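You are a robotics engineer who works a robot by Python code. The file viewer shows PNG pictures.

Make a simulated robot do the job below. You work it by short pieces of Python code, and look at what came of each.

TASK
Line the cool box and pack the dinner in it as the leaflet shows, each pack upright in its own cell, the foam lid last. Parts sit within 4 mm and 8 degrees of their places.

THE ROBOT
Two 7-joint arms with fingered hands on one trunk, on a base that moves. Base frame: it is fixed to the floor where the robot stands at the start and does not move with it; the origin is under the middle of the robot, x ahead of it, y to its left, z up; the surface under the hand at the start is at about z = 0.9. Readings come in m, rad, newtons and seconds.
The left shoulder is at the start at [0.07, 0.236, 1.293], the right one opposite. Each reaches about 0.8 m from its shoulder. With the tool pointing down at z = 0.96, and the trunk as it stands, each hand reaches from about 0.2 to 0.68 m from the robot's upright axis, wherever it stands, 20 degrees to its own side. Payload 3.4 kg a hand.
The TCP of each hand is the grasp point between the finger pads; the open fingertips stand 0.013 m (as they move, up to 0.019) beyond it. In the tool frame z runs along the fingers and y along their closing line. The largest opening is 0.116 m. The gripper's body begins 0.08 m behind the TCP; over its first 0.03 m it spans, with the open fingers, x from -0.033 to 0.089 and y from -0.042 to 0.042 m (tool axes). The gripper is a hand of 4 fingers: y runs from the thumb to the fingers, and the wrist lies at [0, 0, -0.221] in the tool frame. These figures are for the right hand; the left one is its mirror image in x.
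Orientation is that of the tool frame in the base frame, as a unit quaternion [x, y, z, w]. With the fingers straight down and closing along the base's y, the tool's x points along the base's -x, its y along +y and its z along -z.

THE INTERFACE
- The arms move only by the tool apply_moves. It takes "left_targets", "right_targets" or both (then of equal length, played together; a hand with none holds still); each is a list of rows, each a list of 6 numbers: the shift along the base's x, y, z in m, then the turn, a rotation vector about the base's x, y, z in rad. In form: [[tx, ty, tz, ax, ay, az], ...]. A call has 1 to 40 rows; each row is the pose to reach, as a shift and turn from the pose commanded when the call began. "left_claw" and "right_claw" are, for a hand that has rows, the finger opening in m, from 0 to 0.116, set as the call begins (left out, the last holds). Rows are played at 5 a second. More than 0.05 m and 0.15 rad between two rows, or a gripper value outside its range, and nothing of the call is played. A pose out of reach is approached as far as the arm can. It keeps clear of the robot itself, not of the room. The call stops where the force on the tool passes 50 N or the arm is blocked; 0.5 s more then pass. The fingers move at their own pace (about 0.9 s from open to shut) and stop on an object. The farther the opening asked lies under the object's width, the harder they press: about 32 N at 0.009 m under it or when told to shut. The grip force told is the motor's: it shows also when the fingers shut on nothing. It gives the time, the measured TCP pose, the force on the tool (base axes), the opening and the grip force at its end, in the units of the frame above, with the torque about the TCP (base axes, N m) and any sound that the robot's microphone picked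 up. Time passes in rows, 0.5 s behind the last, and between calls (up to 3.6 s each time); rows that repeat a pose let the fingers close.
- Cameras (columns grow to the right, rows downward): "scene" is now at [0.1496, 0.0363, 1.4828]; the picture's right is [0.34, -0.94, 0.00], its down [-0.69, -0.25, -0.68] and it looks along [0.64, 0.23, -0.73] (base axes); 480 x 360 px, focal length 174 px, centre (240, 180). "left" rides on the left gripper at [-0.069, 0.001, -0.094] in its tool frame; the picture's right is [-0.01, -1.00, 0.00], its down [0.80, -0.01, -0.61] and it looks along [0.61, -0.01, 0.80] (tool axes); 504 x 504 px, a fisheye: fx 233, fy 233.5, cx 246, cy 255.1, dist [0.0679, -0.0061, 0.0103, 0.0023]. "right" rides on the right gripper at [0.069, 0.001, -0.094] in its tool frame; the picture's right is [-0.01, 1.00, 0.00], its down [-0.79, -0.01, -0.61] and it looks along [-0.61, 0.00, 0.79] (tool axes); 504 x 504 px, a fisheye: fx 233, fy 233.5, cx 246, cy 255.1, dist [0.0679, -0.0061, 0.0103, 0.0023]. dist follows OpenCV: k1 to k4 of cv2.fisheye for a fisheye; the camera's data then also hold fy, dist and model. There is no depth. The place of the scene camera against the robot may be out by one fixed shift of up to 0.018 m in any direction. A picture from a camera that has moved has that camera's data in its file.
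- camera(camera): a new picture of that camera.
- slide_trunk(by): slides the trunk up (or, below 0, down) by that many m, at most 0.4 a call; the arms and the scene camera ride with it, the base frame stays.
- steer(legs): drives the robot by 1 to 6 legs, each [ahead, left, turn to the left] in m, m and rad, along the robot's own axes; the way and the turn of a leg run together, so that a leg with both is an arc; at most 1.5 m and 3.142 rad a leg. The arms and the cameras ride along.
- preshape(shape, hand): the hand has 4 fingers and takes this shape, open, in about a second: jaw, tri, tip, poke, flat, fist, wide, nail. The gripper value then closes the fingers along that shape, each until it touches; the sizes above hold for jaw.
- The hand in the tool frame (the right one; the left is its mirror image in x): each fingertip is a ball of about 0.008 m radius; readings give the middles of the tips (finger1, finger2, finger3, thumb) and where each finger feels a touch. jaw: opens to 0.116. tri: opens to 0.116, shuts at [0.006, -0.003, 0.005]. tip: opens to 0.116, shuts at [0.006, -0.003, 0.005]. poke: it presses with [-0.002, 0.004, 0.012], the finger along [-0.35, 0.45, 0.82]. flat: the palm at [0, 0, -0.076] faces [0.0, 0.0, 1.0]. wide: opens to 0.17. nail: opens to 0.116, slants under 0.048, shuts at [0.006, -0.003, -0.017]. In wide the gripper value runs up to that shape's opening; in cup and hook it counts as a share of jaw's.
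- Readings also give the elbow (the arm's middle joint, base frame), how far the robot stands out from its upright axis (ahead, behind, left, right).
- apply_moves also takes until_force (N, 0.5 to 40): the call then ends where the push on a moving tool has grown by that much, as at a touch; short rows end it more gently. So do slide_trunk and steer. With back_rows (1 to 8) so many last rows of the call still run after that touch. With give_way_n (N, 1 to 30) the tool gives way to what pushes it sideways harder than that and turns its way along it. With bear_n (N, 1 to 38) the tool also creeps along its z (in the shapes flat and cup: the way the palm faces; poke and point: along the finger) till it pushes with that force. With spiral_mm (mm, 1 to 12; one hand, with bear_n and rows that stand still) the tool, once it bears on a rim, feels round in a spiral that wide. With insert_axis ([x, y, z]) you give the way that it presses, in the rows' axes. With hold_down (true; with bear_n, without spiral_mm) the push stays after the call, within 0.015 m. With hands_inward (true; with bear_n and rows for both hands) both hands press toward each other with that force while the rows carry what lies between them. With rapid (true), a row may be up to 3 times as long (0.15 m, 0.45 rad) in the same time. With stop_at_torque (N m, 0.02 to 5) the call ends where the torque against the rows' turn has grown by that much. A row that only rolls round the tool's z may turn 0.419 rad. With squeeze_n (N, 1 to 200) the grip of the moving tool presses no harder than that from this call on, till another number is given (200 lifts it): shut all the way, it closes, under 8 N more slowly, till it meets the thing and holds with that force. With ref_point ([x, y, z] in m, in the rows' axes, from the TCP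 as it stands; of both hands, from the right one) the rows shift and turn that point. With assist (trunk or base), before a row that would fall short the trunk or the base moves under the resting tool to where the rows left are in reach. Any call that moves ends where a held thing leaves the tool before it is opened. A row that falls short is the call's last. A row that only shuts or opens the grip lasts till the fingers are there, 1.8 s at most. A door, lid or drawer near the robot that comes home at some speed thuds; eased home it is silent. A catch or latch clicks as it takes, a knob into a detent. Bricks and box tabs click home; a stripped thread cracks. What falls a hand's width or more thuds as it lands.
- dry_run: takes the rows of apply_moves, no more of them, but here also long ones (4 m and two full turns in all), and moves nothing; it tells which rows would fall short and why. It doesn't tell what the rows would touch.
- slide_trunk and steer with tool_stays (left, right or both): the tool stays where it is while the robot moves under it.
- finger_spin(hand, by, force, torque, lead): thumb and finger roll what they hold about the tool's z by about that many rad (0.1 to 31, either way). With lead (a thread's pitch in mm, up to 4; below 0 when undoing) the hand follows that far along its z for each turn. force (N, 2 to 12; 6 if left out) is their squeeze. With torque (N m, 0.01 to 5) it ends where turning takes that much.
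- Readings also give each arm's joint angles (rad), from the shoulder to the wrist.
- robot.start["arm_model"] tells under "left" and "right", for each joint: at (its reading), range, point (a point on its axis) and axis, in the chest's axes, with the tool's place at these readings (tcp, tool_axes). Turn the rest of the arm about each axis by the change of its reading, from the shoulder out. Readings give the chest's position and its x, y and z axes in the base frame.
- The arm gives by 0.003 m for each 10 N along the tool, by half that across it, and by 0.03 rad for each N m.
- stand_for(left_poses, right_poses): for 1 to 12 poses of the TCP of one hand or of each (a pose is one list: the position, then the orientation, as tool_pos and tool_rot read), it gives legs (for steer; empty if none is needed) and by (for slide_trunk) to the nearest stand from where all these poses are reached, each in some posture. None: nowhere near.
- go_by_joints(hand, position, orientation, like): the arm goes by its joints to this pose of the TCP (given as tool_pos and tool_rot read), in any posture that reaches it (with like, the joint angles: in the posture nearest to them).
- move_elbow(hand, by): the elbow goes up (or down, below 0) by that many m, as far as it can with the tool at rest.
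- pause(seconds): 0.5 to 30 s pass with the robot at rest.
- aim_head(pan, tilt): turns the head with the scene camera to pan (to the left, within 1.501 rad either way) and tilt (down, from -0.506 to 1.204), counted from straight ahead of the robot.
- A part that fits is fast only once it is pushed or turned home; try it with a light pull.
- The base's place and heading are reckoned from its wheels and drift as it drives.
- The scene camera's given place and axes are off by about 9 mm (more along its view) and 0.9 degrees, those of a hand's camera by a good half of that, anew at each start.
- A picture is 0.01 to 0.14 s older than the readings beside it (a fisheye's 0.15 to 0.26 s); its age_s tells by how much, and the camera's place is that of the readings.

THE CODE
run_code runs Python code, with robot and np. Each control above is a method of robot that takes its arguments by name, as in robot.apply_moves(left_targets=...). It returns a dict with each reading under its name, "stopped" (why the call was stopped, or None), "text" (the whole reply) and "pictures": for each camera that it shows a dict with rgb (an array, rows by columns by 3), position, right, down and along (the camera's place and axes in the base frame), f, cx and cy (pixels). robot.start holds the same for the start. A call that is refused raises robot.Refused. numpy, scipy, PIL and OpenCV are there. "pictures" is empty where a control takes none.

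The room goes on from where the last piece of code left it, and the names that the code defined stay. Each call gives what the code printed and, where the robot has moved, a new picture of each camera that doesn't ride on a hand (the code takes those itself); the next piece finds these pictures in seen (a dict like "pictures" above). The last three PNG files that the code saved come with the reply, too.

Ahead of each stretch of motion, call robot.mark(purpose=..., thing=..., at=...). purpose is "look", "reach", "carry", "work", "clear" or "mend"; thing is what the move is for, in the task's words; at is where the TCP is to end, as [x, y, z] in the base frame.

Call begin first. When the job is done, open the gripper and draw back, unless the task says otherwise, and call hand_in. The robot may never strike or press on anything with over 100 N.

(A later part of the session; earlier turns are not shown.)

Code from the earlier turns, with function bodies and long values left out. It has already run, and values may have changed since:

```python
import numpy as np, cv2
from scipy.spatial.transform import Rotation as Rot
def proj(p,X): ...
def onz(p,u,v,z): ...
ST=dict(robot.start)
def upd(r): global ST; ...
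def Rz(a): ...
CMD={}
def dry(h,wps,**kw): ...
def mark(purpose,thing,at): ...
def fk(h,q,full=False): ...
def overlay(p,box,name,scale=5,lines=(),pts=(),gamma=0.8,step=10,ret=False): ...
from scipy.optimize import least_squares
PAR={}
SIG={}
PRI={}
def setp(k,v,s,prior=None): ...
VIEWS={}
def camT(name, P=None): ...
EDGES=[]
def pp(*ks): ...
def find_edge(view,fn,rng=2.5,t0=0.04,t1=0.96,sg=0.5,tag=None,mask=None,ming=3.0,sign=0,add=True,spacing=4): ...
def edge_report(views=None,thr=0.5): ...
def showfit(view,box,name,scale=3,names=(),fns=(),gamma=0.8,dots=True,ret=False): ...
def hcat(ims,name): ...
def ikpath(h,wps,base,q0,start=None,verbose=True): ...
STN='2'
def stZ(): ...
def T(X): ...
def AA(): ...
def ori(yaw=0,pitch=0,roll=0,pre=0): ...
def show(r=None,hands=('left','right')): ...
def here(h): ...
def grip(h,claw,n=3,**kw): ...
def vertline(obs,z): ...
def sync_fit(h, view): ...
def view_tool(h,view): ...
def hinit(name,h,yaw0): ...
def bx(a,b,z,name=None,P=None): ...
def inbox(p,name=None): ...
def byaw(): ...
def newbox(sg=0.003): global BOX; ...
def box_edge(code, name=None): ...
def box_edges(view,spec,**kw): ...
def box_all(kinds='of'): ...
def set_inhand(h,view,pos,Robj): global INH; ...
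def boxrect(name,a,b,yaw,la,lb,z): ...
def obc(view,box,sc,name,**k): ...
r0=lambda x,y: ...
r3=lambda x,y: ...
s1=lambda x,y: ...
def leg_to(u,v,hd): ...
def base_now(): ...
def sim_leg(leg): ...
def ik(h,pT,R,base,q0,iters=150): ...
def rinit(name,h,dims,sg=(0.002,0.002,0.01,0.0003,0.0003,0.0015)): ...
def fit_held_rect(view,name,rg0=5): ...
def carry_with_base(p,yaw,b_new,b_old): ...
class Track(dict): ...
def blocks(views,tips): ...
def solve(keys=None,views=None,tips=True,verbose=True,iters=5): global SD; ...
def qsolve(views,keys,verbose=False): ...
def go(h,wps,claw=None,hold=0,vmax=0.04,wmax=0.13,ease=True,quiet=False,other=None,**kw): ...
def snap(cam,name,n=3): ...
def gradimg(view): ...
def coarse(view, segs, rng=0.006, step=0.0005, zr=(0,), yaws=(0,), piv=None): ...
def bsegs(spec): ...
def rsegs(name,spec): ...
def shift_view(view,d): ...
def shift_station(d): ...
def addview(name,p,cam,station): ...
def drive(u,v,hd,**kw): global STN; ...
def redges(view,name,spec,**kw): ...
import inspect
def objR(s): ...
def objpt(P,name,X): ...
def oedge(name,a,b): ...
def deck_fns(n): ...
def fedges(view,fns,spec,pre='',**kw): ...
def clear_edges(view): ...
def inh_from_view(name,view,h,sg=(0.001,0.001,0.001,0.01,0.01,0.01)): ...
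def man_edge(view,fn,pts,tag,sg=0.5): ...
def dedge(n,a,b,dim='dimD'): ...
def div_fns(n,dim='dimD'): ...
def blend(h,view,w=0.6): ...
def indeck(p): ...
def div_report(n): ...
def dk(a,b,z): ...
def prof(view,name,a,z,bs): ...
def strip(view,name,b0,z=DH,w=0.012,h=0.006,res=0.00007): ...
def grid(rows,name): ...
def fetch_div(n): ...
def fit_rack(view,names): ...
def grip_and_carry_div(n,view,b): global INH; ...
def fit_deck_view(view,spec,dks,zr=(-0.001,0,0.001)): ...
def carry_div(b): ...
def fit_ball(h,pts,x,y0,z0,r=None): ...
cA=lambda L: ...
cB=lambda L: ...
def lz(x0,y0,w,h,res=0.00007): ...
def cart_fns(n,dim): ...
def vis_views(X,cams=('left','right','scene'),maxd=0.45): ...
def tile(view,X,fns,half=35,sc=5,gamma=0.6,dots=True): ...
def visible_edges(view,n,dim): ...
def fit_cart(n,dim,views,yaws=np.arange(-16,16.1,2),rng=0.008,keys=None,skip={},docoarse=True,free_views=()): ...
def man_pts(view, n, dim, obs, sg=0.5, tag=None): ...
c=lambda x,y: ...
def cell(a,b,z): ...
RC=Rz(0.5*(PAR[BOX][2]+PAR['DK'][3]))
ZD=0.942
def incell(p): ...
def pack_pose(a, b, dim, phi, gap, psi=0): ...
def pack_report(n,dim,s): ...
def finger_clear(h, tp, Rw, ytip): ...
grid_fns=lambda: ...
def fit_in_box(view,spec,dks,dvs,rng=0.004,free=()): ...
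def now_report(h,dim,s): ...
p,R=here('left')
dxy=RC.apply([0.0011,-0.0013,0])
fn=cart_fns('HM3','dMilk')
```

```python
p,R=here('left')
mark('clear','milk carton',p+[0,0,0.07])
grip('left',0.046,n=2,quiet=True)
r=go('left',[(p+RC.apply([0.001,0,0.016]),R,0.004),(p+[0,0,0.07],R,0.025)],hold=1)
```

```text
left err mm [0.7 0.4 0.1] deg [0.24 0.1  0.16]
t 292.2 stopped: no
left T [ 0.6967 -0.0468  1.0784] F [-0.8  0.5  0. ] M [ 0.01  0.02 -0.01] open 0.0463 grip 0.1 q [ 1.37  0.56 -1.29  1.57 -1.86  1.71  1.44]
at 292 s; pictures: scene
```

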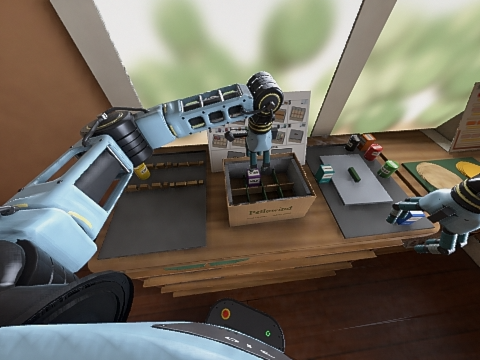

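```python
snap('left','L73')
fit_in_box('L73',[('Fo',0.55,0.95),('Lo',0.1,0.9),('No',0.6,0.95)],[('sN',0.78,0.98),('sF',0.78,0.98),('L',0.05,0.42),('L',0.55,0.95),('F',0.8,0.97),('N',0.8,0.97),('sB',0.8,0.97)],[('V1','tR',0.03,0.45),('V1','tR',0.55,0.95)])
PAR['dMilk'][2]=0.0645
setp('Pmilk',list(cell(0.0413,0.030,ZD+0.0648))+[RC.as_rotvec()[2],0,0],[0.004,0.004,0.0007,0.1,0.001,0.001]); fn=cart_fns('Pmilk','dMilk')
showfit('L73',(0,0,504,400),'a.png',2,fns=grid_fns()+box_all('o')+list(fn.values()),gamma=0.6)
grid([[tile('L73',PAR['Pmilk'][:3]-[0,0,0.01],list(fn.values()),45,9,dots=False)]],'b.png')
```

```text
L73 tool [ 0.6964 -0.0467  1.0794] vs cmd mm [0.3 0.5 1.1] deg [0.23 0.16 0.08]
n 198 median|r| 0.21 rms 0.48
L73 DKN5 8 0.95 0.22
view shift [-1.   0.5  0. ]
v_L73 [ 0.4  0.   0.5 -1.   1.4  0.5] +- [0.3 0.2 0.2 1.2 1.2 1.2]
at 292 s; pictures: a.png, b.png
```

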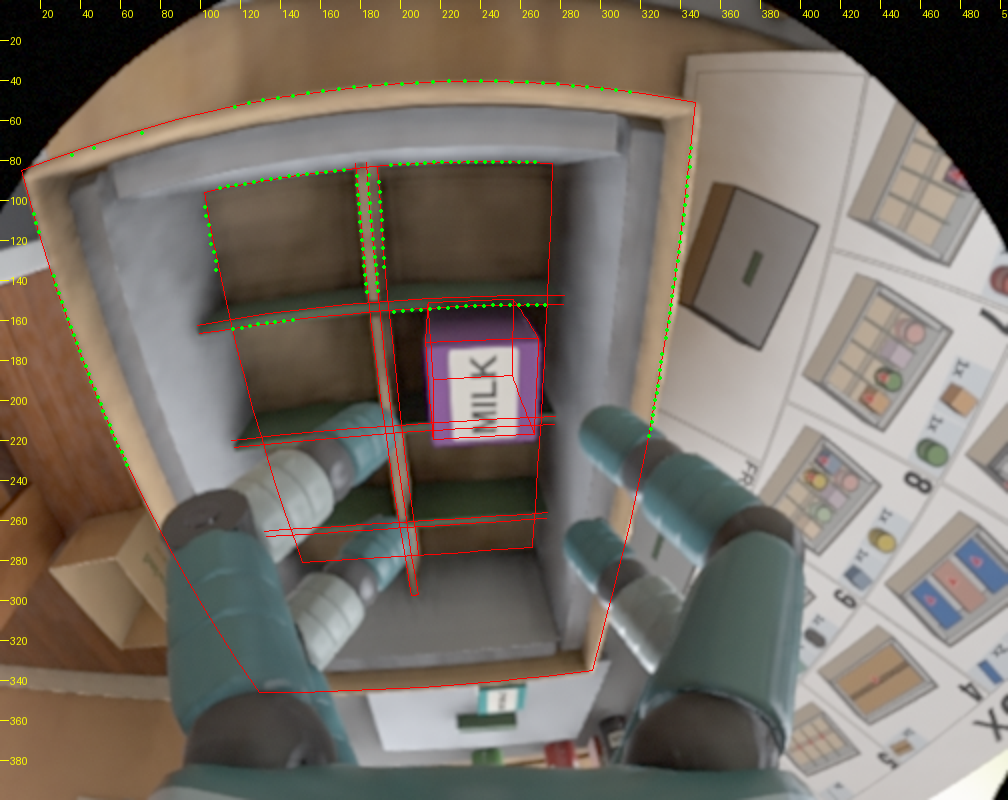

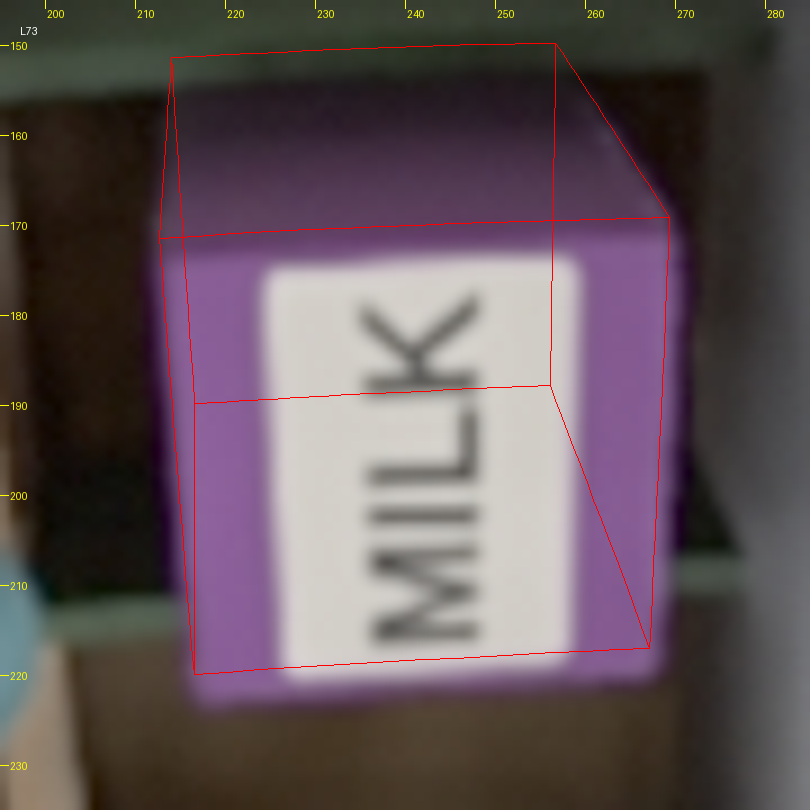

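```python
man_pts('L73','Pmilk','dMilk',{(-1,1,0):(212.2,173.2),(1,1,0):(270.7,170.8),(-1,-1,0):(216.2,223.4),(1,-1,0):(268,220.3)},0.5)
SIG['Pmilk'][2]=0.002; solve(keys=['Pmilk'],views=['L73'],tips=False)
def placed_report(n): print(n,'cell frame',(1000*incell(PAR[n][:3])).round(1),'box',(1000*inbox(PAR[n][:3])).round(1),'deck',(1000*indeck(PAR[n][:3])).round(1),'yaw',round(np.degrees(PAR[n][3])-byaw(),1))
placed_report('Pmilk')
items=dict(red=(0.8371,-0.6196,0.967),green=(0.7333,-0.6229,0.967),orange=(0.9119,-0.6273,0.966),blue=(0.526,-0.552,0.969),black=(0.9114,-0.5633,0.964),teal=(0.7306,-0.3444,0.973))
cells=dict(red=(0.042,0.087),green=(0.042,-0.029),orange=(0.042,-0.087),blue=(-0.042,0.087),black=(-0.042,-0.087),teal=(-0.042,-0.029),corn=(-0.042,0.029))
qR=ST['right_joint angles']; print(base_now(),qR)
def test_stand(base,names,verbose=False,q0=None):
    q=np.array(q0 if q0 is not None else [1.0,1.0,-1.3,1.6,-1.7,1.6,0.0]); out=[]
    q,_=ik('right',np.array([0.6,-0.4,1.1]),ori(92),base,q)
    for n in names:
        a,b=cells[n]; Rp=Rz(AA())*Rot.from_rotvec([0,-np.sign(a)*np.radians(7),0])*Rz(-AA())*ori(92); it=np.array(items[n])
        wps=[(n+'^',it+[0,0,0.1],ori(92)),(n,it,ori(92)),(n+'^',it+[0,0,0.15],ori(92)),('over',cell(a,b,1.12),Rp),('in',cell(a*0.85,b,1.005),Rp),('over',cell(a,b,1.09),Rp)]
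        q,res=ikpath('right',wps,base,q,verbose=verbose); out.append(round(max(res),4))
    return out
import time; t0=time.time()
for base in [(0.165,-0.33,60,1.27),(0.17,-0.36,70,1.27),(0.19,-0.40,80,1.27),(0.16,-0.37,50,1.27)]:
    print(base,test_stand(base,['red','green','orange','blue','black']),time.time()-t0)
```

```text
n 206 median|r| 0.21 rms 0.49
Pmilk cell frame [41.1 30.  69.4] box [  40.3   30.6 1011.4] deck [42.  29.2 69. ] yaw -0.2
(np.float64(0.16011877522056964), np.float64(0.06325187469030835), np.float64(-25.68849809775944), 1.2961) [1.232, 1.164, -1.175, 1.979, -1.662, 1.696, 0.066]
(0.165, -0.33, 60, 1.27) [np.float64(0.0156), np.float64(0.3947), np.float64(0.0002), np.float64(0.1991), np.float64(0.0002)] 0.628772497177124
(0.17, -0.36, 70, 1.27) [np.float64(0.0002), np.float64(0.1422), np.float64(0.0002), np.float64(0.2246), np.float64(0.0002)] 1.1584603786468506
(0.19, -0.4, 80, 1.27) [np.float64(0.0736), np.float64(0.1605), np.float64(0.0019), np.float64(0.2958), np.float64(0.0002)] 1.6781044006347656
(0.16, -0.37, 50, 1.27) [np.float64(0.0002), np.float64(0.0002), np.float64(0.0002), np.float64(0.1559), np.float64(0.0002)] 1.9594061374664307
at 292 s; pictures: none, as the robot has not moved
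```

```python
q=np.zeros(7); q[3]=0.04; _,_,pts,_=fk('right',q,True); print('max reach',np.linalg.norm(pts[5]-pts[1]),pts[1]); q[3]=2.45; _,_,pts,_=fk('right',q,True); print('min reach',np.linalg.norm(pts[5]-pts[1]))
print(test_stand((0.165,-0.33,45,1.27),['red','green','orange','blue','black','teal'],True))
```

```text
max reach 0.5780069295541422 [ 0.06598299 -0.23770004  0.0000297 ]
min reach 0.251096619765738
  red^     err 0.0002 worst 0.0002 reach 0.487 [ 1.77  1.85 -1.64  1.35 -1.65  1.68  0.24] elbow [ 0.54 -0.67  1.26]
  red      err 0.0002 worst 0.0002 reach 0.494 [ 1.71  1.82 -1.93  1.3  -1.55  1.35  0.24] elbow [ 0.55 -0.67  1.25]
  red^     err 0.0001 worst 0.0001 reach 0.492 [ 1.8   1.81 -1.51  1.32 -1.7   1.84  0.23] elbow [ 0.55 -0.67  1.26]
  over     err 0.0001 worst 0.0002 reach 0.553 [ 1.72  0.21 -1.63  0.81 -1.57  1.63  1.35] elbow [ 0.59 -0.28  1.31]
  in       err 0.0000 worst 0.0002 reach 0.547 [ 1.54  0.23 -1.69  0.88 -1.64  1.44  1.41] elbow [ 0.6  -0.28  1.26]
  over     err 0.0002 worst 0.0002 reach 0.550 [ 1.67  0.23 -1.64  0.85 -1.58  1.58  1.37] elbow [ 0.6  -0.28  1.3 ]
  green^   err 0.0001 worst 0.0001 reach 0.393 [ 1.73  2.22 -1.58  1.85 -1.63  1.72  0.38] elbow [ 0.45 -0.71  1.25]
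  green    err 0.0001 worst 0.0001 reach 0.401 [ 1.74  2.22 -1.89  1.81 -1.72  1.43  0.37] elbow [ 0.45 -0.71  1.24]
  green^   err 0.0001 worst 0.0001 reach 0.399 [ 1.73  2.18 -1.43  1.83 -1.59  1.86  0.38] elbow [ 0.46 -0.71  1.25]
  over     err 0.0002 worst 0.0002 reach 0.463 [ 1.7   0.72 -1.54  1.49 -1.61  1.69  1.52] elbow [ 0.65 -0.4   1.3 ]
  in       err 0.0001 worst 0.0001 reach 0.456 [ 1.51  0.73 -1.63  1.53 -1.73  1.47  1.57] elbow [ 0.65 -0.4   1.26]
  over     err 0.0001 worst 0.0001 reach 0.460 [ 1.65  0.73 -1.56  1.51 -1.64  1.64  1.53] elbow [ 0.65 -0.4   1.29]
  orange^  err 0.0000 worst 0.0002 reach 0.561 [ 1.63  1.48 -1.57  0.72 -1.62  1.62 -0.02] elbow [ 0.61 -0.6   1.27]
  orange   err 0.0001 worst 0.0001 reach 0.566 [ 1.35  1.42 -1.71  0.63 -1.3   1.34 -0.06] elbow [ 0.62 -0.59  1.25]
  orange^  err 0.0001 worst 0.0001 reach 0.564 [ 1.79  1.44 -1.52  0.66 -1.77  1.76 -0.04] elbow [ 0.62 -0.59  1.29]
  over     err 0.0001 worst 0.0001 reach 0.423 [ 1.73  0.93 -1.56  1.71 -1.58  1.69  1.52] elbow [ 0.65 -0.46  1.3 ]
  in       err 0.0001 worst 0.0001 reach 0.415 [ 1.54  0.94 -1.67  1.75 -1.73  1.46  1.58] elbow [ 0.66 -0.46  1.26]
  over     err 0.0000 worst 0.0000 reach 0.419 [ 1.68  0.94 -1.59  1.73 -1.62  1.63  1.53] elbow [ 0.66 -0.46  1.29]
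  blue^    err 0.1135 worst 0.1135 reach 0.285 [ 1.74  2.23 -1.56  2.32 -1.43  1.93  0.88] elbow [ 0.45 -0.71  1.24]
  blue     err 0.0853 worst 0.1100 reach 0.285 [ 0.7   2.23 -1.66  2.32 -1.55  0.72  0.75] elbow [ 0.48 -0.68  1.38]
  blue^    err 0.1421 worst 0.1421 reach 0.285 [ 0.91  2.23 -1.13  2.32 -1.24  1.39  0.87] elbow [ 0.47 -0.69  1.37]
  over     err 0.0001 worst 0.0893 reach 0.534 [ 1.5   0.22 -1.17  1.   -1.72  1.86  1.51] elbow [ 0.6  -0.28  1.26]
  in       err 0.0002 worst 0.0002 reach 0.535 [ 1.31  0.24 -1.25  0.99 -1.8   1.66  1.45] elbow [ 0.6  -0.29  1.21]
  over     err 0.0001 worst 0.0001 reach 0.531 [ 1.45  0.24 -1.19  1.02 -1.74  1.81  1.51] elbow [ 0.6  -0.28  1.25]
  black^   err 0.0001 worst 0.0002 reach 0.543 [ 1.17  1.46 -1.03  0.91 -1.7   1.66  0.19] elbow [ 0.61 -0.6   1.26]
  black    err 0.0000 worst 0.0002 reach 0.550 [ 0.97  1.41 -1.14  0.85 -1.53  1.39  0.16] elbow [ 0.62 -0.59  1.24]
  black^   err 0.0001 worst 0.0001 reach 0.547 [ 1.32  1.42 -0.97  0.88 -1.83  1.81  0.16] elbow [ 0.62 -0.59  1.27]
  over     err 0.0001 worst 0.0002 reach 0.400 [ 1.31  0.87 -1.04  1.82 -1.52  1.92  1.69] elbow [ 0.65 -0.45  1.23]
  in       err 0.0001 worst 0.0001 reach 0.401 [ 1.11  0.91 -1.15  1.82 -1.7   1.68  1.6 ] elbow [ 0.65 -0.46  1.2 ]
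  over     err 0.0000 worst 0.0000 reach 0.396 [ 1.25  0.89 -1.07  1.84 -1.57  1.86  1.67] elbow [ 0.65 -0.45  1.22]
  teal^    err 0.0001 worst 0.0001 reach 0.367 [ 1.09  1.54 -1.01  1.97 -1.55  1.66  1.18] elbow [ 0.6  -0.61  1.27]
  teal     err 0.0001 worst 0.0001 reach 0.374 [ 0.94  1.51 -1.16  1.94 -1.68  1.38  1.18] elbow [ 0.6  -0.61  1.25]
  teal^    err 0.0001 worst 0.0001 reach 0.374 [ 1.18  1.5  -0.93  1.94 -1.5   1.81  1.19] elbow [ 0.61 -0.61  1.27]
  over     err 0.0001 worst 0.0001 reach 0.442 [ 1.35  0.66 -1.07  1.61 -1.61  1.93  1.67] elbow [ 0.65 -0.39  1.23]
  in       err 0.0001 worst 0.0001 reach 0.443 [ 1.16  0.7  -1.17  1.61 -1.76  1.71  1.59] elbow [ 0.64 -0.4   1.19]
  over     err 0.0000 worst 0.0000 reach 0.438 [ 1.3   0.68 -1.09  1.63 -1.65  1.87  1.66] elbow [ 0.65 -0.39  1.22]
[np.float64(0.0002), np.float64(0.0002), np.float64(0.0002), np.float64(0.1421), np.float64(0.0002), np.float64(0.0001)]
at 292 s; pictures: none, as the robot has not moved
```

```python
b0=base_now(); R1B=(0.168,-0.335,45.0)
pk=np.array([0.565,0.15,1.09])
print('left after drive',carry_with_base(pk,80,np.array(b0[:3]),np.array(R1B)),'right after drive',carry_with_base(T(ST['right_tool_pos']),105,np.array(b0[:3]),np.array(R1B)))
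leg=leg_to(R1B[0],R1B[1],AA()+np.radians(R1B[2])); print(leg,sim_leg(leg))
# where the hands pass during the arc
u,v,h=b0[0],b0[1],np.radians(b0[2])
for i in range(10):
    u+=(leg[0]*np.cos(h+leg[2]/20)-leg[1]*np.sin(h+leg[2]/20))/10; v+=(leg[0]*np.sin(h+leg[2]/20)+leg[1]*np.cos(h+leg[2]/20))/10; h+=leg[2]/10
    bb=np.array([u,v,np.degrees(h)]); print(bb.round(3),carry_with_base(pk,80,np.array(b0[:3]),bb)[0].round(3),carry_with_base(T(ST['right_tool_pos']),105,np.array(b0[:3]),bb)[0].round(3))
```

```text
left after drive (array([0.22002857, 0.07578835, 1.09      ]), np.float64(150.68849809775944)) right after drive (array([ 0.67700125, -0.22844615,  1.0769    ]), np.float64(175.68849809775944))
[-0.06294530262954157, -0.4200713567488286, 1.2337470350956508] 0.439
[  0.138   0.027 -18.62 ] [0.53  0.163 1.09 ] [ 0.46  -0.382  1.077]
[  0.121  -0.012 -11.551] [0.493 0.171 1.09 ] [ 0.491 -0.378  1.077]
[ 0.109 -0.053 -4.482] [0.455 0.174 1.09 ] [ 0.521 -0.371  1.077]
[ 0.102 -0.095  2.587] [0.418 0.173 1.09 ] [ 0.55  -0.359  1.077]
[ 0.101 -0.137  9.656] [0.381 0.168 1.09 ] [ 0.577 -0.345  1.077]
[ 0.104 -0.18  16.725] [0.344 0.158 1.09 ] [ 0.603 -0.327  1.077]
[ 0.113 -0.221 23.793] [0.31  0.143 1.09 ] [ 0.626 -0.306  1.077]
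[ 0.126 -0.261 30.862] [0.277 0.124 1.09 ] [ 0.646 -0.282  1.077]
[ 0.145 -0.3   37.931] [0.247 0.102 1.09 ] [ 0.663 -0.257  1.077]
[ 0.168 -0.335 45.   ] [0.22  0.076 1.09 ] [ 0.677 -0.229  1.077]
at 292 s; pictures: none, as the robot has not moved
```

```python
C=camT('R65')
for nm,px in [('floor box corner',(413,84)),('floor box corner2',(457,105)),('floor box far',(424,32)),('cabinet foot',(428,225)),('cabinet foot2',(462,140)),('base corner',(222,222)),('base corner2',(270,166))]:
    print(nm,onz(C,*px,0.0).round(2))
print(ST['stands out'])
```

```text
floor box corner [-0.31 -0.82  0.  ]
floor box corner2 [-0.63 -0.87  0.  ]
floor box far [-0.26 -1.08  0.  ]
cabinet foot [-0.93 -0.15  0.  ]
cabinet foot2 [-0.79 -0.73  0.  ]
base corner [0.4  0.23 0.  ]
base corner2 [ 0.24 -0.16  0.  ]
[0.597, 0.263, 0.429, 0.548]
at 292 s; pictures: none, as the robot has not moved
```

```python
mark('clear','milk carton',pk)
r=go('left',[(pk,ori(80),0.04)],quiet=True)
mark('reach','tomato can',np.array(items['red']))
r=drive(*R1B)
r=upd(robot.aim_head(pan=-1.0,tilt=0.85))
print(base_now())
```

```text
base front at most 0.439
['cut short: leg 1']
t 297.8 stopped: None
left T [0.2169 0.0706 1.0918] F [1.2 0.9 0.6] M [-0.02 -0.02  0.01] open 0.0464 grip 0.0 q [ 1.22  1.35 -1.13  2.42 -1.55  1.69  1.33]
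right T [ 0.6722 -0.2315  1.0775] F [-0.8 -0.7  0.3] M [ 0.01 -0.01  0.  ] open 0.0584 grip 0.1 q [ 1.23  1.16 -1.18  1.97 -1.66  1.7   0.06]
base [ 0.1624 -0.3375] hd 45.01 chest z 1.2949
(np.float64(0.16236686457314178), np.float64(-0.3375293699984406), np.float64(45.01449382138414), 1.2965)
at 300 s; pictures: scene
```

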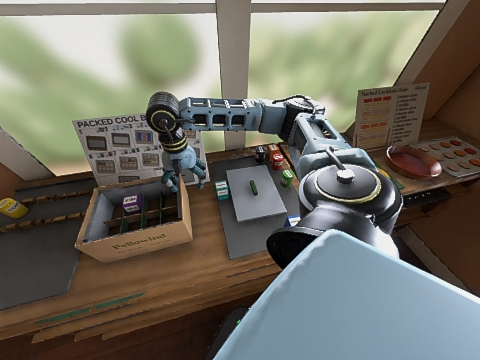

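```python
print({k:v for k,v in ST.items() if 'cut' in k})
snap('right','R74'); snap('scene','S74')
showfit('R74',(0,0,504,504),'a.png',2,fns=grid_fns()+box_all('o'),names=['lid'],gamma=0.8)
showfit('S74',(60,130,320,280),'b.png',4.5,fns=box_all('ob'),names=['lid'],gamma=0.7)
```

```text
{'cut short': 'leg 1'}
R74 tool [ 0.6726 -0.233   1.076 ]
at 300 s; pictures: a.png, b.png
```

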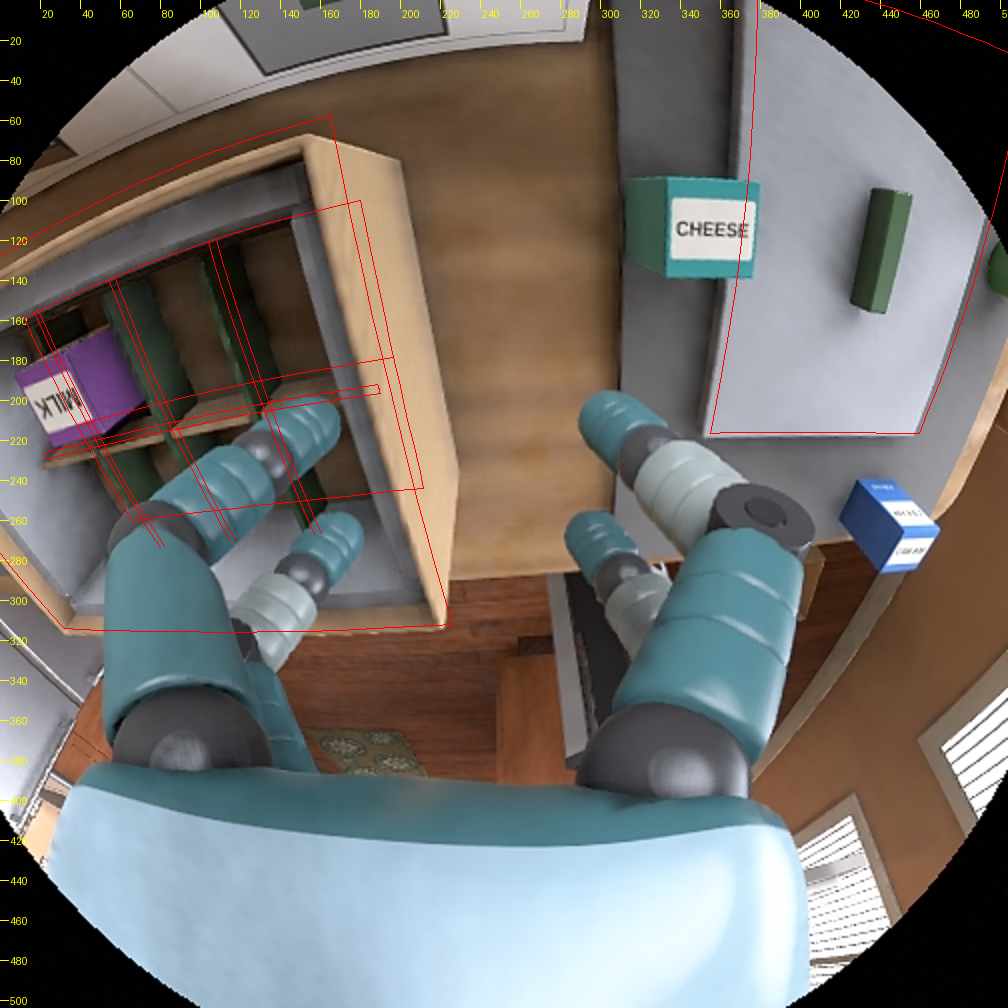

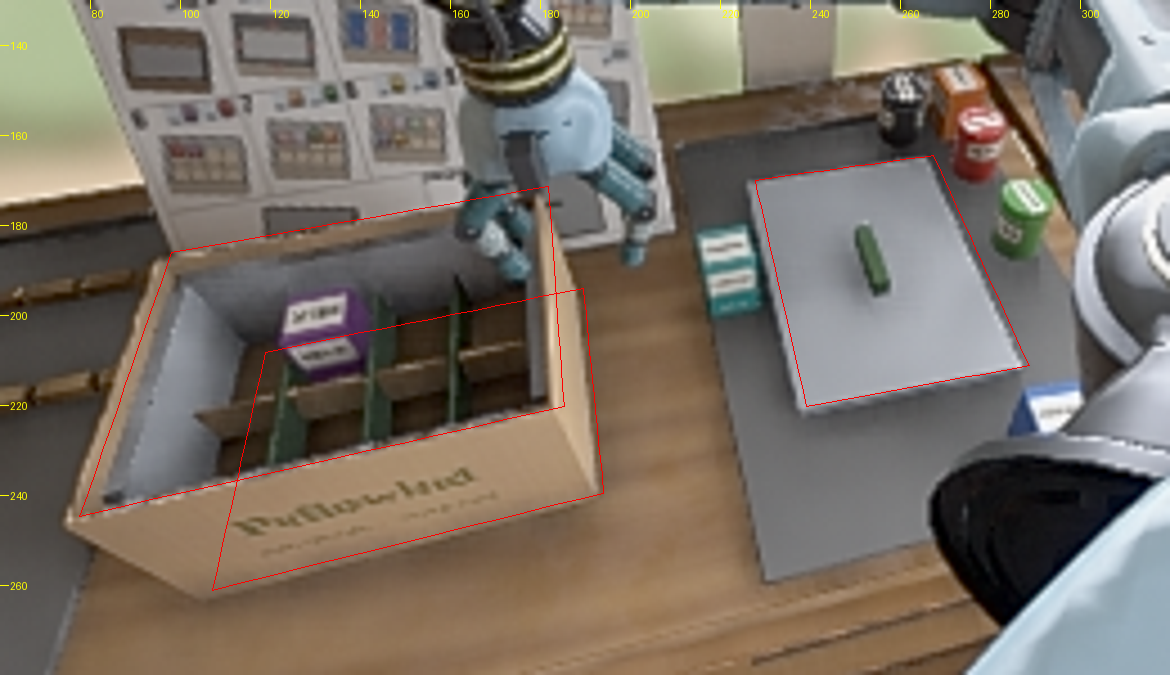

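```python
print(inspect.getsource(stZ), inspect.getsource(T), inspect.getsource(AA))
specR=[('Fo',0.03,0.5),('Ro',0.05,0.95),('No',0.03,0.25),('No',0.6,0.95)]
lidR=[('L',0.03,0.42),('L',0.8,0.95),('N',0.05,0.95),('R',0.05,0.5)]
d,yw=coarse('R74',bsegs(specR)+rsegs('lid',lidR),rng=0.010,yaws=np.radians([-0.8,-0.4,0,0.4,0.8]),piv=np.array([0.65,-0.08,0])); print(d,np.degrees(yw))
PAR['st_'+STN]=PAR['st_'+STN]+[-d[0],-d[1],-yw]
for it in range(2):
    box_edges('R74',specR,rng=2.5-it); redges('R74','lid',lidR,rng=2.5-it)
    box_edges('S74',[('Lo',0.05,0.95),('Nb',0.05,0.95),('Rb',0.05,0.9)],rng=1.5); redges('S74','lid',[('N',0.05,0.95),('R',0.05,0.95),('F',0.05,0.95)],rng=1.5)
    qsolve(['R74','S74'],['st_'+STN],True)
edge_report(['R74','S74']); pp('st_'+STN,'v_R74','v_S74'); print(base_now())
showfit('R74',(0,0,504,400),'a.png',2,fns=grid_fns()+box_all('o'),names=['lid'],gamma=0.8)
showfit('S74',(60,130,320,280),'b.png',4.5,fns=box_all('ob'),names=['lid'],gamma=0.7)
```

```text
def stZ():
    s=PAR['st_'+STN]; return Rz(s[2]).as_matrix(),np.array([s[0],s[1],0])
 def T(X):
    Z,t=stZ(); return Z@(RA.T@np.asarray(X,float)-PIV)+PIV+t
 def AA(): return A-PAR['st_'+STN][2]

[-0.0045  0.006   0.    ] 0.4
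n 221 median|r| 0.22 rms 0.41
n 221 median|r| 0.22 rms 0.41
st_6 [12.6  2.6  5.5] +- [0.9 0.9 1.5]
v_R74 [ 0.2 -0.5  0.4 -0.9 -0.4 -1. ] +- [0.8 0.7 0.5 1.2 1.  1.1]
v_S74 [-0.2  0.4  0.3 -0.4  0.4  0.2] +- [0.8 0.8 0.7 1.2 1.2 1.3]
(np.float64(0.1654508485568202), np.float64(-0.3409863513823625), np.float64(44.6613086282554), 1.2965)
at 300 s; pictures: a.png, b.png
```

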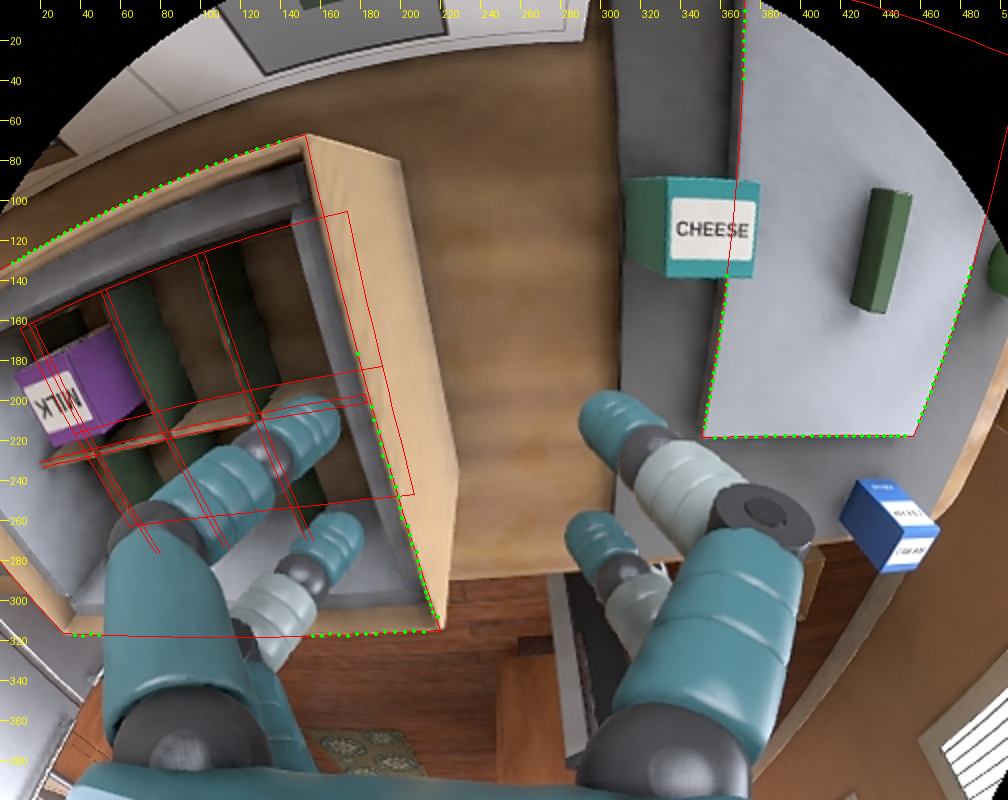

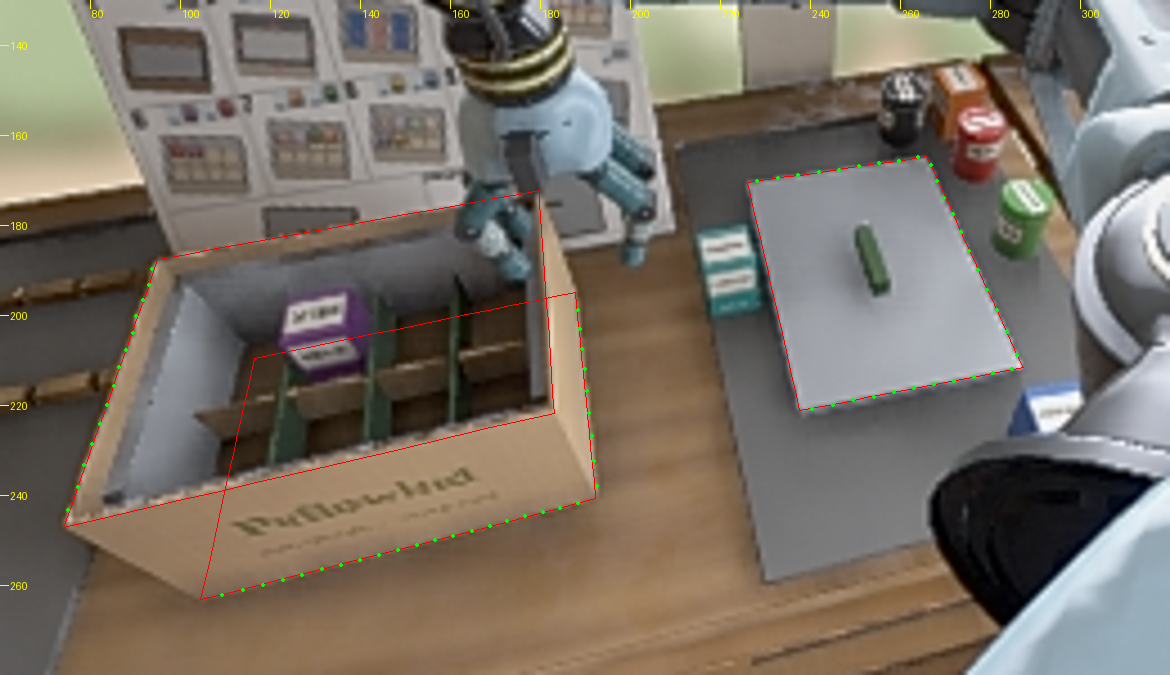

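```python
sync_fit('right','R74')
hov=np.array([0.8371,-0.6196,1.050]); Rg=ori(92)
wp=[(np.array([0.76,-0.42,1.085]),ori(135),0.045),(hov+[0,0.005,0.012],Rg,0.04),(hov,Rg,0.012)]
d=dry('right',wp)
mark('reach','tomato can',np.array(items['red']))
r=go('right',wp,claw=0.046)
c=CMD.get('right'); z0=ST['chest position'][2]
r=upd(robot.slide_trunk(by=-0.045)); show(r); CMD.clear()
```

```text
14 rows: every row is in reach
right fingertips at the last pose, as now bent (base frame): [[0.968, -0.302, 1.047], [0.953, -0.267, 1.046], [1.021, -0.237, 1.047], [1.036, -0.272, 1.047]]
right err mm [ 0.  -0.  -1.8] deg [-0.16  0.03  0.24]
t 303.7 stopped: no
right T [ 0.8371 -0.6196  1.0482] F [ 0.2  0.  -0.4] M [-0.02 -0.03  0.01] open 0.0455 grip 0.1 q [ 1.08  1.85 -1.32  1.39 -1.4   1.37  0.27]
t 304.9 stopped: None
left T [0.2242 0.0655 1.0488] F [-0.2  1.2  0.9] M [ 0.02  0.   -0.02] open 0.0464 grip 0.1 q [ 1.21  1.35 -1.13  2.42 -1.55  1.69  1.33]
right T [ 0.8363 -0.6184  1.0044] F [0.2 0.2 0.4] M [ 0.01 -0.02  0.02] open 0.0455 grip 0.1 q [ 1.12  1.85 -1.35  1.39 -1.41  1.38  0.27]
base [ 0.1655 -0.341 ] hd 44.66 chest z 1.2509
at 305 s; pictures: scene
```

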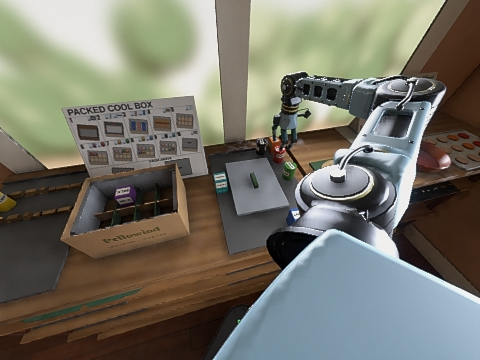

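```python
snap('right','R75')
def can_circle(n,dim,z,rs=1.0):
    return lambda P,t: objpt(P,n,np.stack([np.cos(2*np.pi*np.asarray(t))*P[dim][0]/2*rs,np.sin(2*np.pi*np.asarray(t))*P[dim][0]/2*rs,-z*P[dim][2]+0*np.asarray(t)],-1))
def can_side(n,dim,view,s):
    def f(P,t):
        o=objR(P[n]).inv().apply(camT(view,P)['position']-P[n][:3]); R=P[dim][0]/2; L=np.hypot(*o[:2]); th=np.arctan2(o[1],o[0])+s*np.arccos(min(R/L,1))
        return objpt(P,n,np.stack([R*np.cos(th)+0*t,R*np.sin(th)+0*t,-t*P[dim][2]],-1))
    return f
def can_fns(n,dim,view): return dict(top=can_circle(n,dim,0),bot=can_circle(n,dim,1),s1=can_side(n,dim,view,1),s2=can_side(n,dim,view,-1))
for n,D in [('red',0.044),('green',0.044),('black',0.040)]:
    setp('d_'+n,[D,D,items[n][2]-0.905],[0.002,0.002,0.002]); setp(n,list(items[n])+[0,0,0],[0.006,0.006,0.002,0.0001,0.0005,0.0005])
setp('d_orange',[0.042,0.042,0.061],[0.002]*3); setp('orange',list(items['orange'])+[0,0,0],[0.006,0.006,0.002,0.3,0.0005,0.0005])
fs=[f for n in ('red','green','black') for f in can_fns(n,'d_'+n,'R75').values()]+list(cart_fns('orange','d_orange').values())
showfit('R75',(0,60,504,400),'a.png',2.4,fns=fs,names=['lid'],gamma=0.8)
overlay(VIEWS['R75']['p'],(0,60,504,400),'b.png',2.4,step=20,gamma=0.8)
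```

```text
R75 tool [ 0.8364 -0.6186  1.0044]
at 305 s; pictures: a.png, b.png
```

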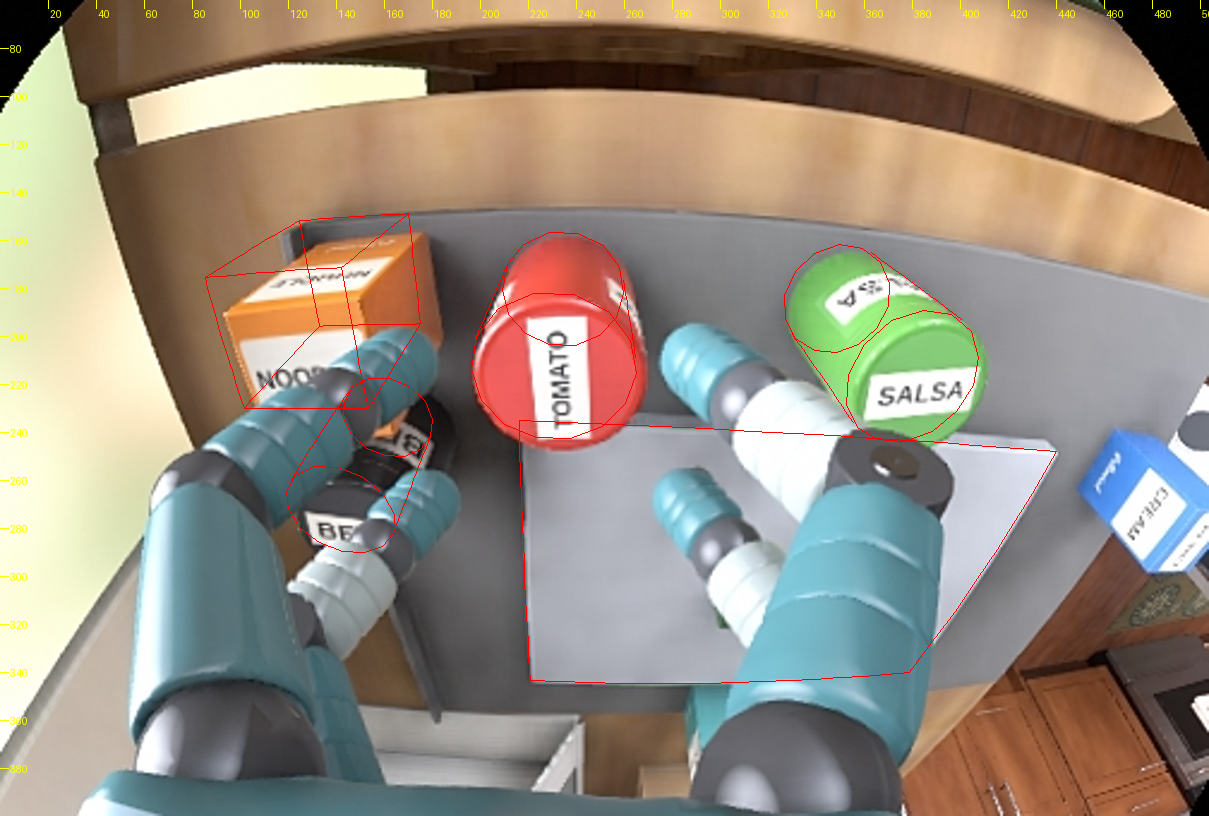

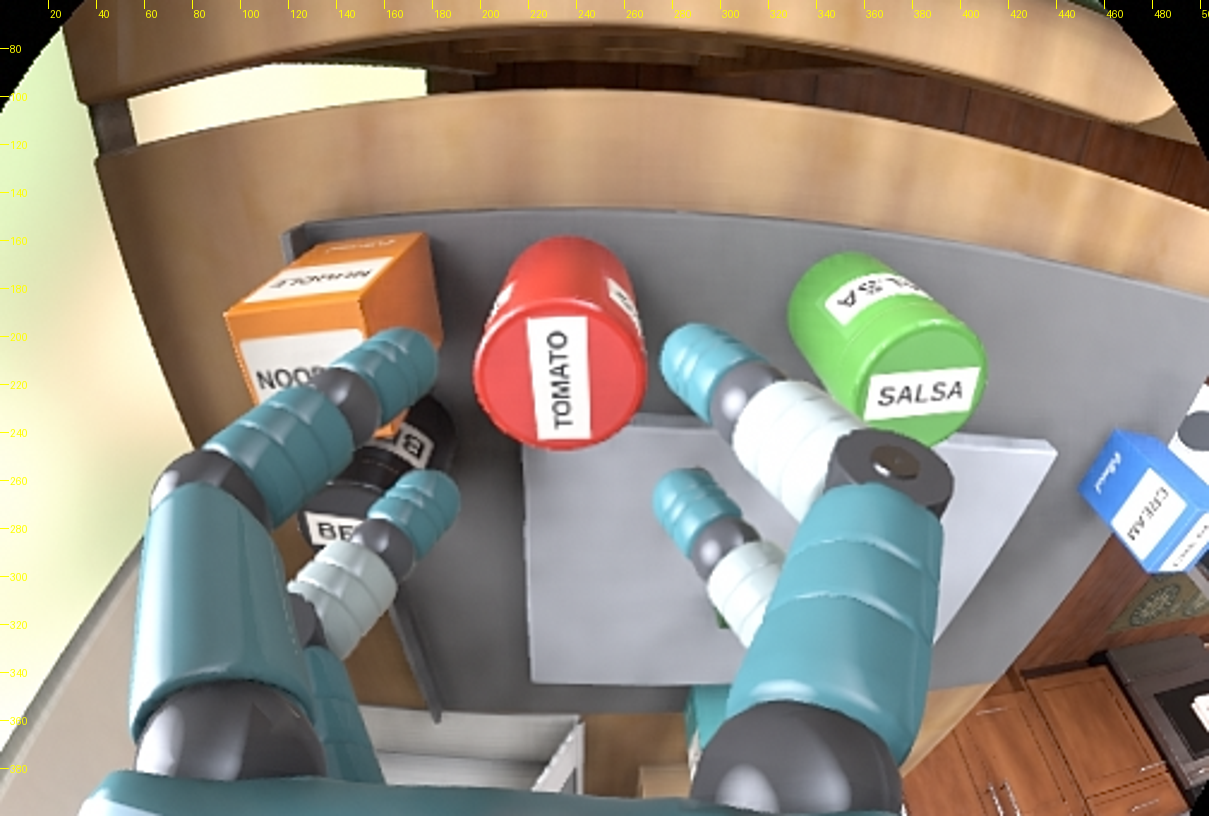

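```python
def can_specs(view,n,dim):
    o=objR(PAR[n]).inv().apply(camT(view)['position']-PAR[n][:3]); th=np.arctan2(o[1],o[0])/(2*np.pi); R=PAR[dim][0]/2; al=np.arccos(min(R/np.hypot(*o[:2]),1))/(2*np.pi)
    f=can_fns(n,dim,view); sp={}
    for i,(a,b) in enumerate(zip(np.linspace(al,1-al,7)[:-1],np.linspace(al,1-al,7)[1:])): sp['t%d'%i]=(f['top'],th+a+0.005,th+b-0.005)
    sp['b0']=(f['bot'],th-al*0.9,th-0.01); sp['b1']=(f['bot'],th+0.01,th+al*0.9); sp['s1']=(f['s1'],0.1,0.9); sp['s2']=(f['s2'],0.1,0.9)
    return sp
def fit_standing(n,dim,views,can=True,skip={},z0=0.905,rng=0.008,yaws=(0,),fixdims=False,sgD=0.002,docoarse=True):
    def specs(v):
        if can: sp=can_specs(v,n,dim)
        else: f=cart_fns(n,dim); sp={k:(f[k],0.15,0.85) for k in visible_edges(v,n,dim)}
        return {k:s for k,s in sp.items() if k not in skip.get(v,())}
    if docoarse:
        res=coarse(views[0],list(specs(views[0]).values()),rng=rng,yaws=np.radians(yaws),piv=PAR[n][:3]); d,yw=res if len(yaws)>1 else (res,0); PAR[n]=PAR[n]+np.r_[d,yw,0,0]
    x0=np.r_[PAR[n][:2],PAR[n][3],PAR[dim]]; x=x0.copy()
    def put(x): PAR[dim]=np.array([x[3],x[3] if can else x[4],x[5]]); PAR[n]=np.array([x[0],x[1],z0+x[5],x[2],0,0])
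    for it in range(3):
        put(x); E=[]
        for v in views:
            EDGES[:]=[e for e in EDGES if not(e['view']==v and str(e['tag']).startswith(n+'_'))]
            for k,(f,a,b) in specs(v).items():
                e=find_edge(v,f,t0=a,t1=b,tag=n+'_'+k,rng=(3,2,1.5)[it],ming=2,spacing=3)
                if e: E.append(e)
        def res(x):
            put(x); return np.r_[np.concatenate([((proj(camT(e['view']),e['fn'](PAR,e['t']))-e['px'])*e['n']).sum(1)/e['sg'] for e in E]),(x-x0)/np.array([0.01,0.01,0.3 if not can else 1e-4]+([1e-5]*3 if fixdims else [sgD]*3))]
        s=least_squares(res,x,loss='soft_l1',x_scale=[0.001,0.001,0.02,0.001,0.001,0.001]); x=s.x
    put(x); PRI[n]=PAR[n].copy(); PRI[dim]=PAR[dim].copy(); print(n,(1000*PAR[n][:3]).round(1),'yaw',np.degrees(x[2]).round(1),'dims',(1000*PAR[dim]).round(1),'res',np.median(np.abs(s.fun)).round(2))
redges('R75','lid',[('F',0.05,0.9),('L',0.7,0.97),('N',0.03,0.4)],rng=3); qsolve(['R75'],[],True); pp('v_R75')
fit_standing('red','d_red',['R75']); fit_standing('green','d_green',['R75'],skip={'R75':['t3','t4','t2']})
fit_standing('orange','d_orange',['R75'],can=False,yaws=np.arange(-20,21,2),rng=0.012,skip={'R75':['tL','NL','FL','bL']})
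grid([[tile('R75',PAR[n][:3]-[0,0,0.02],list((can_fns(n,'d_'+n,'R75') if n!='orange' else cart_fns(n,'d_'+n)).values()),55,4.2,0.8) for n in ('orange','red','green')]],'a.png')
```

```text
n 46 median|r| 0.11 rms 0.28
v_R75 [-0.9 -0.6  0.5  0.5 -0.6 -0.2] +- [0.4 0.6 0.6 1.3 1.3 1.4]
red [ 836.3 -617.1  966. ] yaw -0.0 dims [46.6 46.6 61. ] res 0.2
green [ 730.8 -619.9  962.9] yaw -0.0 dims [46.2 46.2 57.9] res 0.2
orange [ 905.6 -620.1  966.7] yaw 4.6 dims [42.  41.9 61.7] res 0.91
at 305 s; pictures: a.png
```

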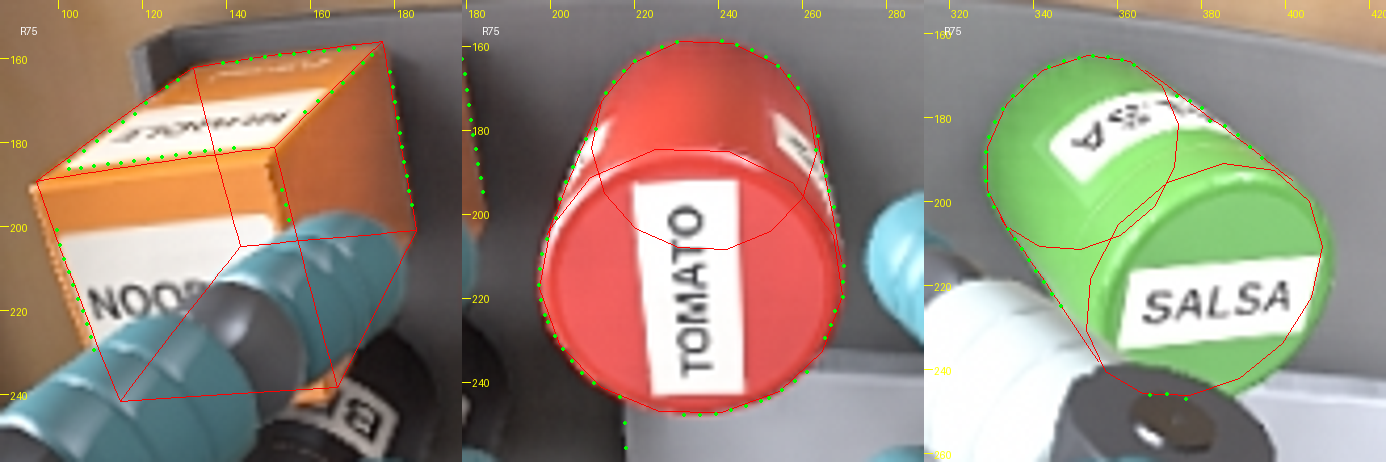

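```python
sync_fit('right','R75'); print(here('right')[0])
g=np.r_[PAR['red'][:2],0.9645]; Rg=ori(92)
r=go('right',[(g+[0,0,0.024],Rg,0.01),(g,Rg,0.008)],hold=1)
```

```text
[ 0.83742641 -0.61888051  1.00362527]
right err mm [-2.2 -1.   2.4] deg [ 0.32 -0.06 -0.27]
t 306.4 stopped: no
right T [ 0.8341 -0.6181  0.9669] F [ 0.4 -0.4  0.3] M [-0.   -0.01  0.04] open 0.0455 grip 0.0 q [ 1.08  1.82 -1.43  1.37 -1.38  1.26  0.27]
at 306 s; pictures: scene
```

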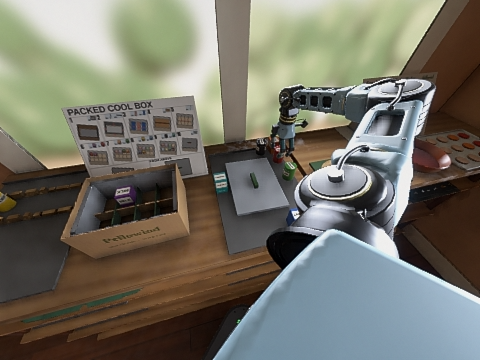

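```python
snap('right','R76')
def view_on_can(view,n,dim,skip=(),rng=0.004):
    sp={k:s for k,s in can_specs(view,n,dim).items() if k not in skip}
    d=coarse(view,list(sp.values()),rng=rng); shift_view(view,d)
    for it in range(2):
        for k,(f,a,b) in sp.items(): find_edge(view,f,t0=a,t1=b,tag=n+'_'+k,rng=2,ming=2,spacing=3)
        qsolve([view],[],it==1)
    h=VIEWS[view]['cam']; tp,Rw=view_tool(h,view); print('tool',tp.round(4),'cmd',here(h)[0].round(4),'in tool',(1000*Rw.inv().apply(PAR[n][:3]-tp)).round(1))
    grid([[tile(view,PAR[n][:3]-[0,0,0.01],list(can_fns(n,dim,view).values()),90,5,0.8)]],'a.png')
view_on_can('R76','red','d_red')
```

```text
R76 tool [ 0.8355 -0.6179  0.9663] vs cmd mm [-0.8 -0.8  1.8] deg [ 0.22  0.03 -0.28]
n 77 median|r| 0.22 rms 0.65
tool [ 0.8357 -0.6183  0.9656] cmd [ 0.8363 -0.6171  0.9645] in tool [-1.1 -0.6 -0.5]
at 306 s; pictures: a.png
```

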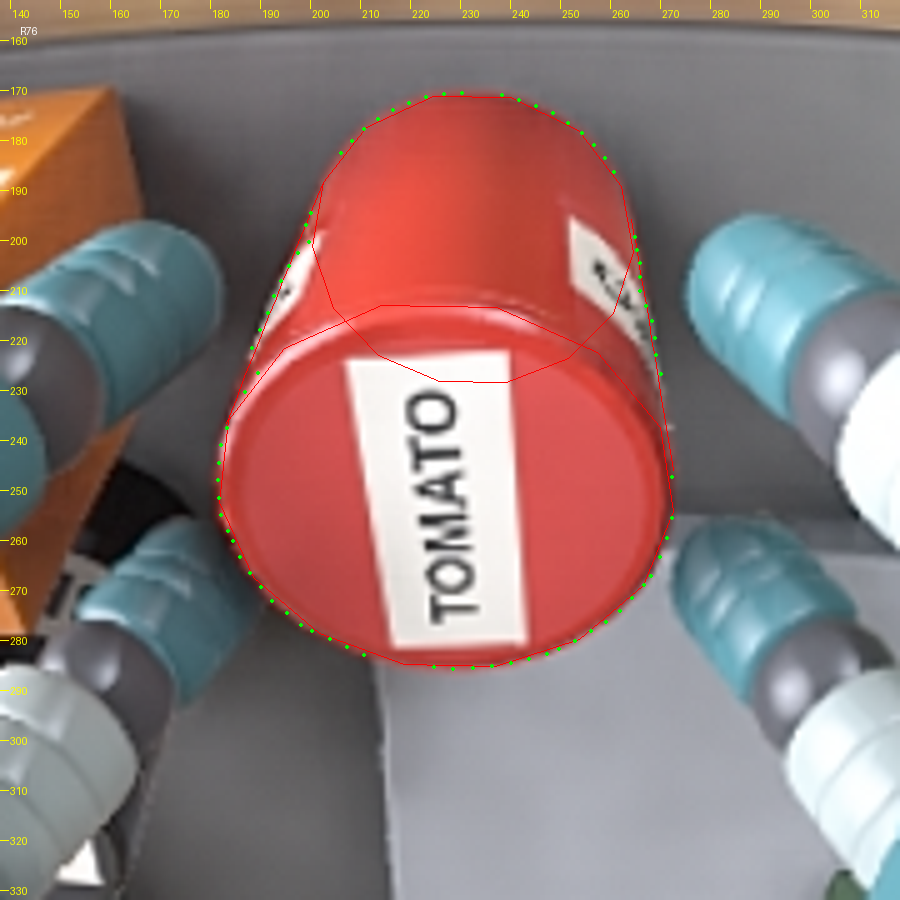

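```python
sync_fit('right','R76'); p,R=here('right')
r=go('right',[(g,R)],claw=0.0,hold=4,squeeze_n=14); print(ST['right_touch'],ST['right_fingertips'])
```

```text
right err mm [ 1.2 -0.3 -1.1] deg [ 0.15 -0.18  0.01]
t 307.7 stopped: no
right T [ 0.8375 -0.6174  0.9634] F [ 0.   0.  -0.4] M [-0.01 -0.02 -0.01] open 0.0256 grip 10.1 q [ 1.08  1.82 -1.44  1.37 -1.37  1.26  0.27]
[[0.0157, 0.017, 0.0043], [-0.0161, 0.0178, 0.0038], [-0.0149, -0.0172, 0.0041], [0.0154, -0.0167, 0.0045]] [[0.0196, 0.0204, 0.0049], [-0.0189, 0.0219, 0.0036], [-0.0192, -0.0208, 0.0038], [0.0194, -0.0196, 0.0051]]
at 308 s; pictures: scene
```

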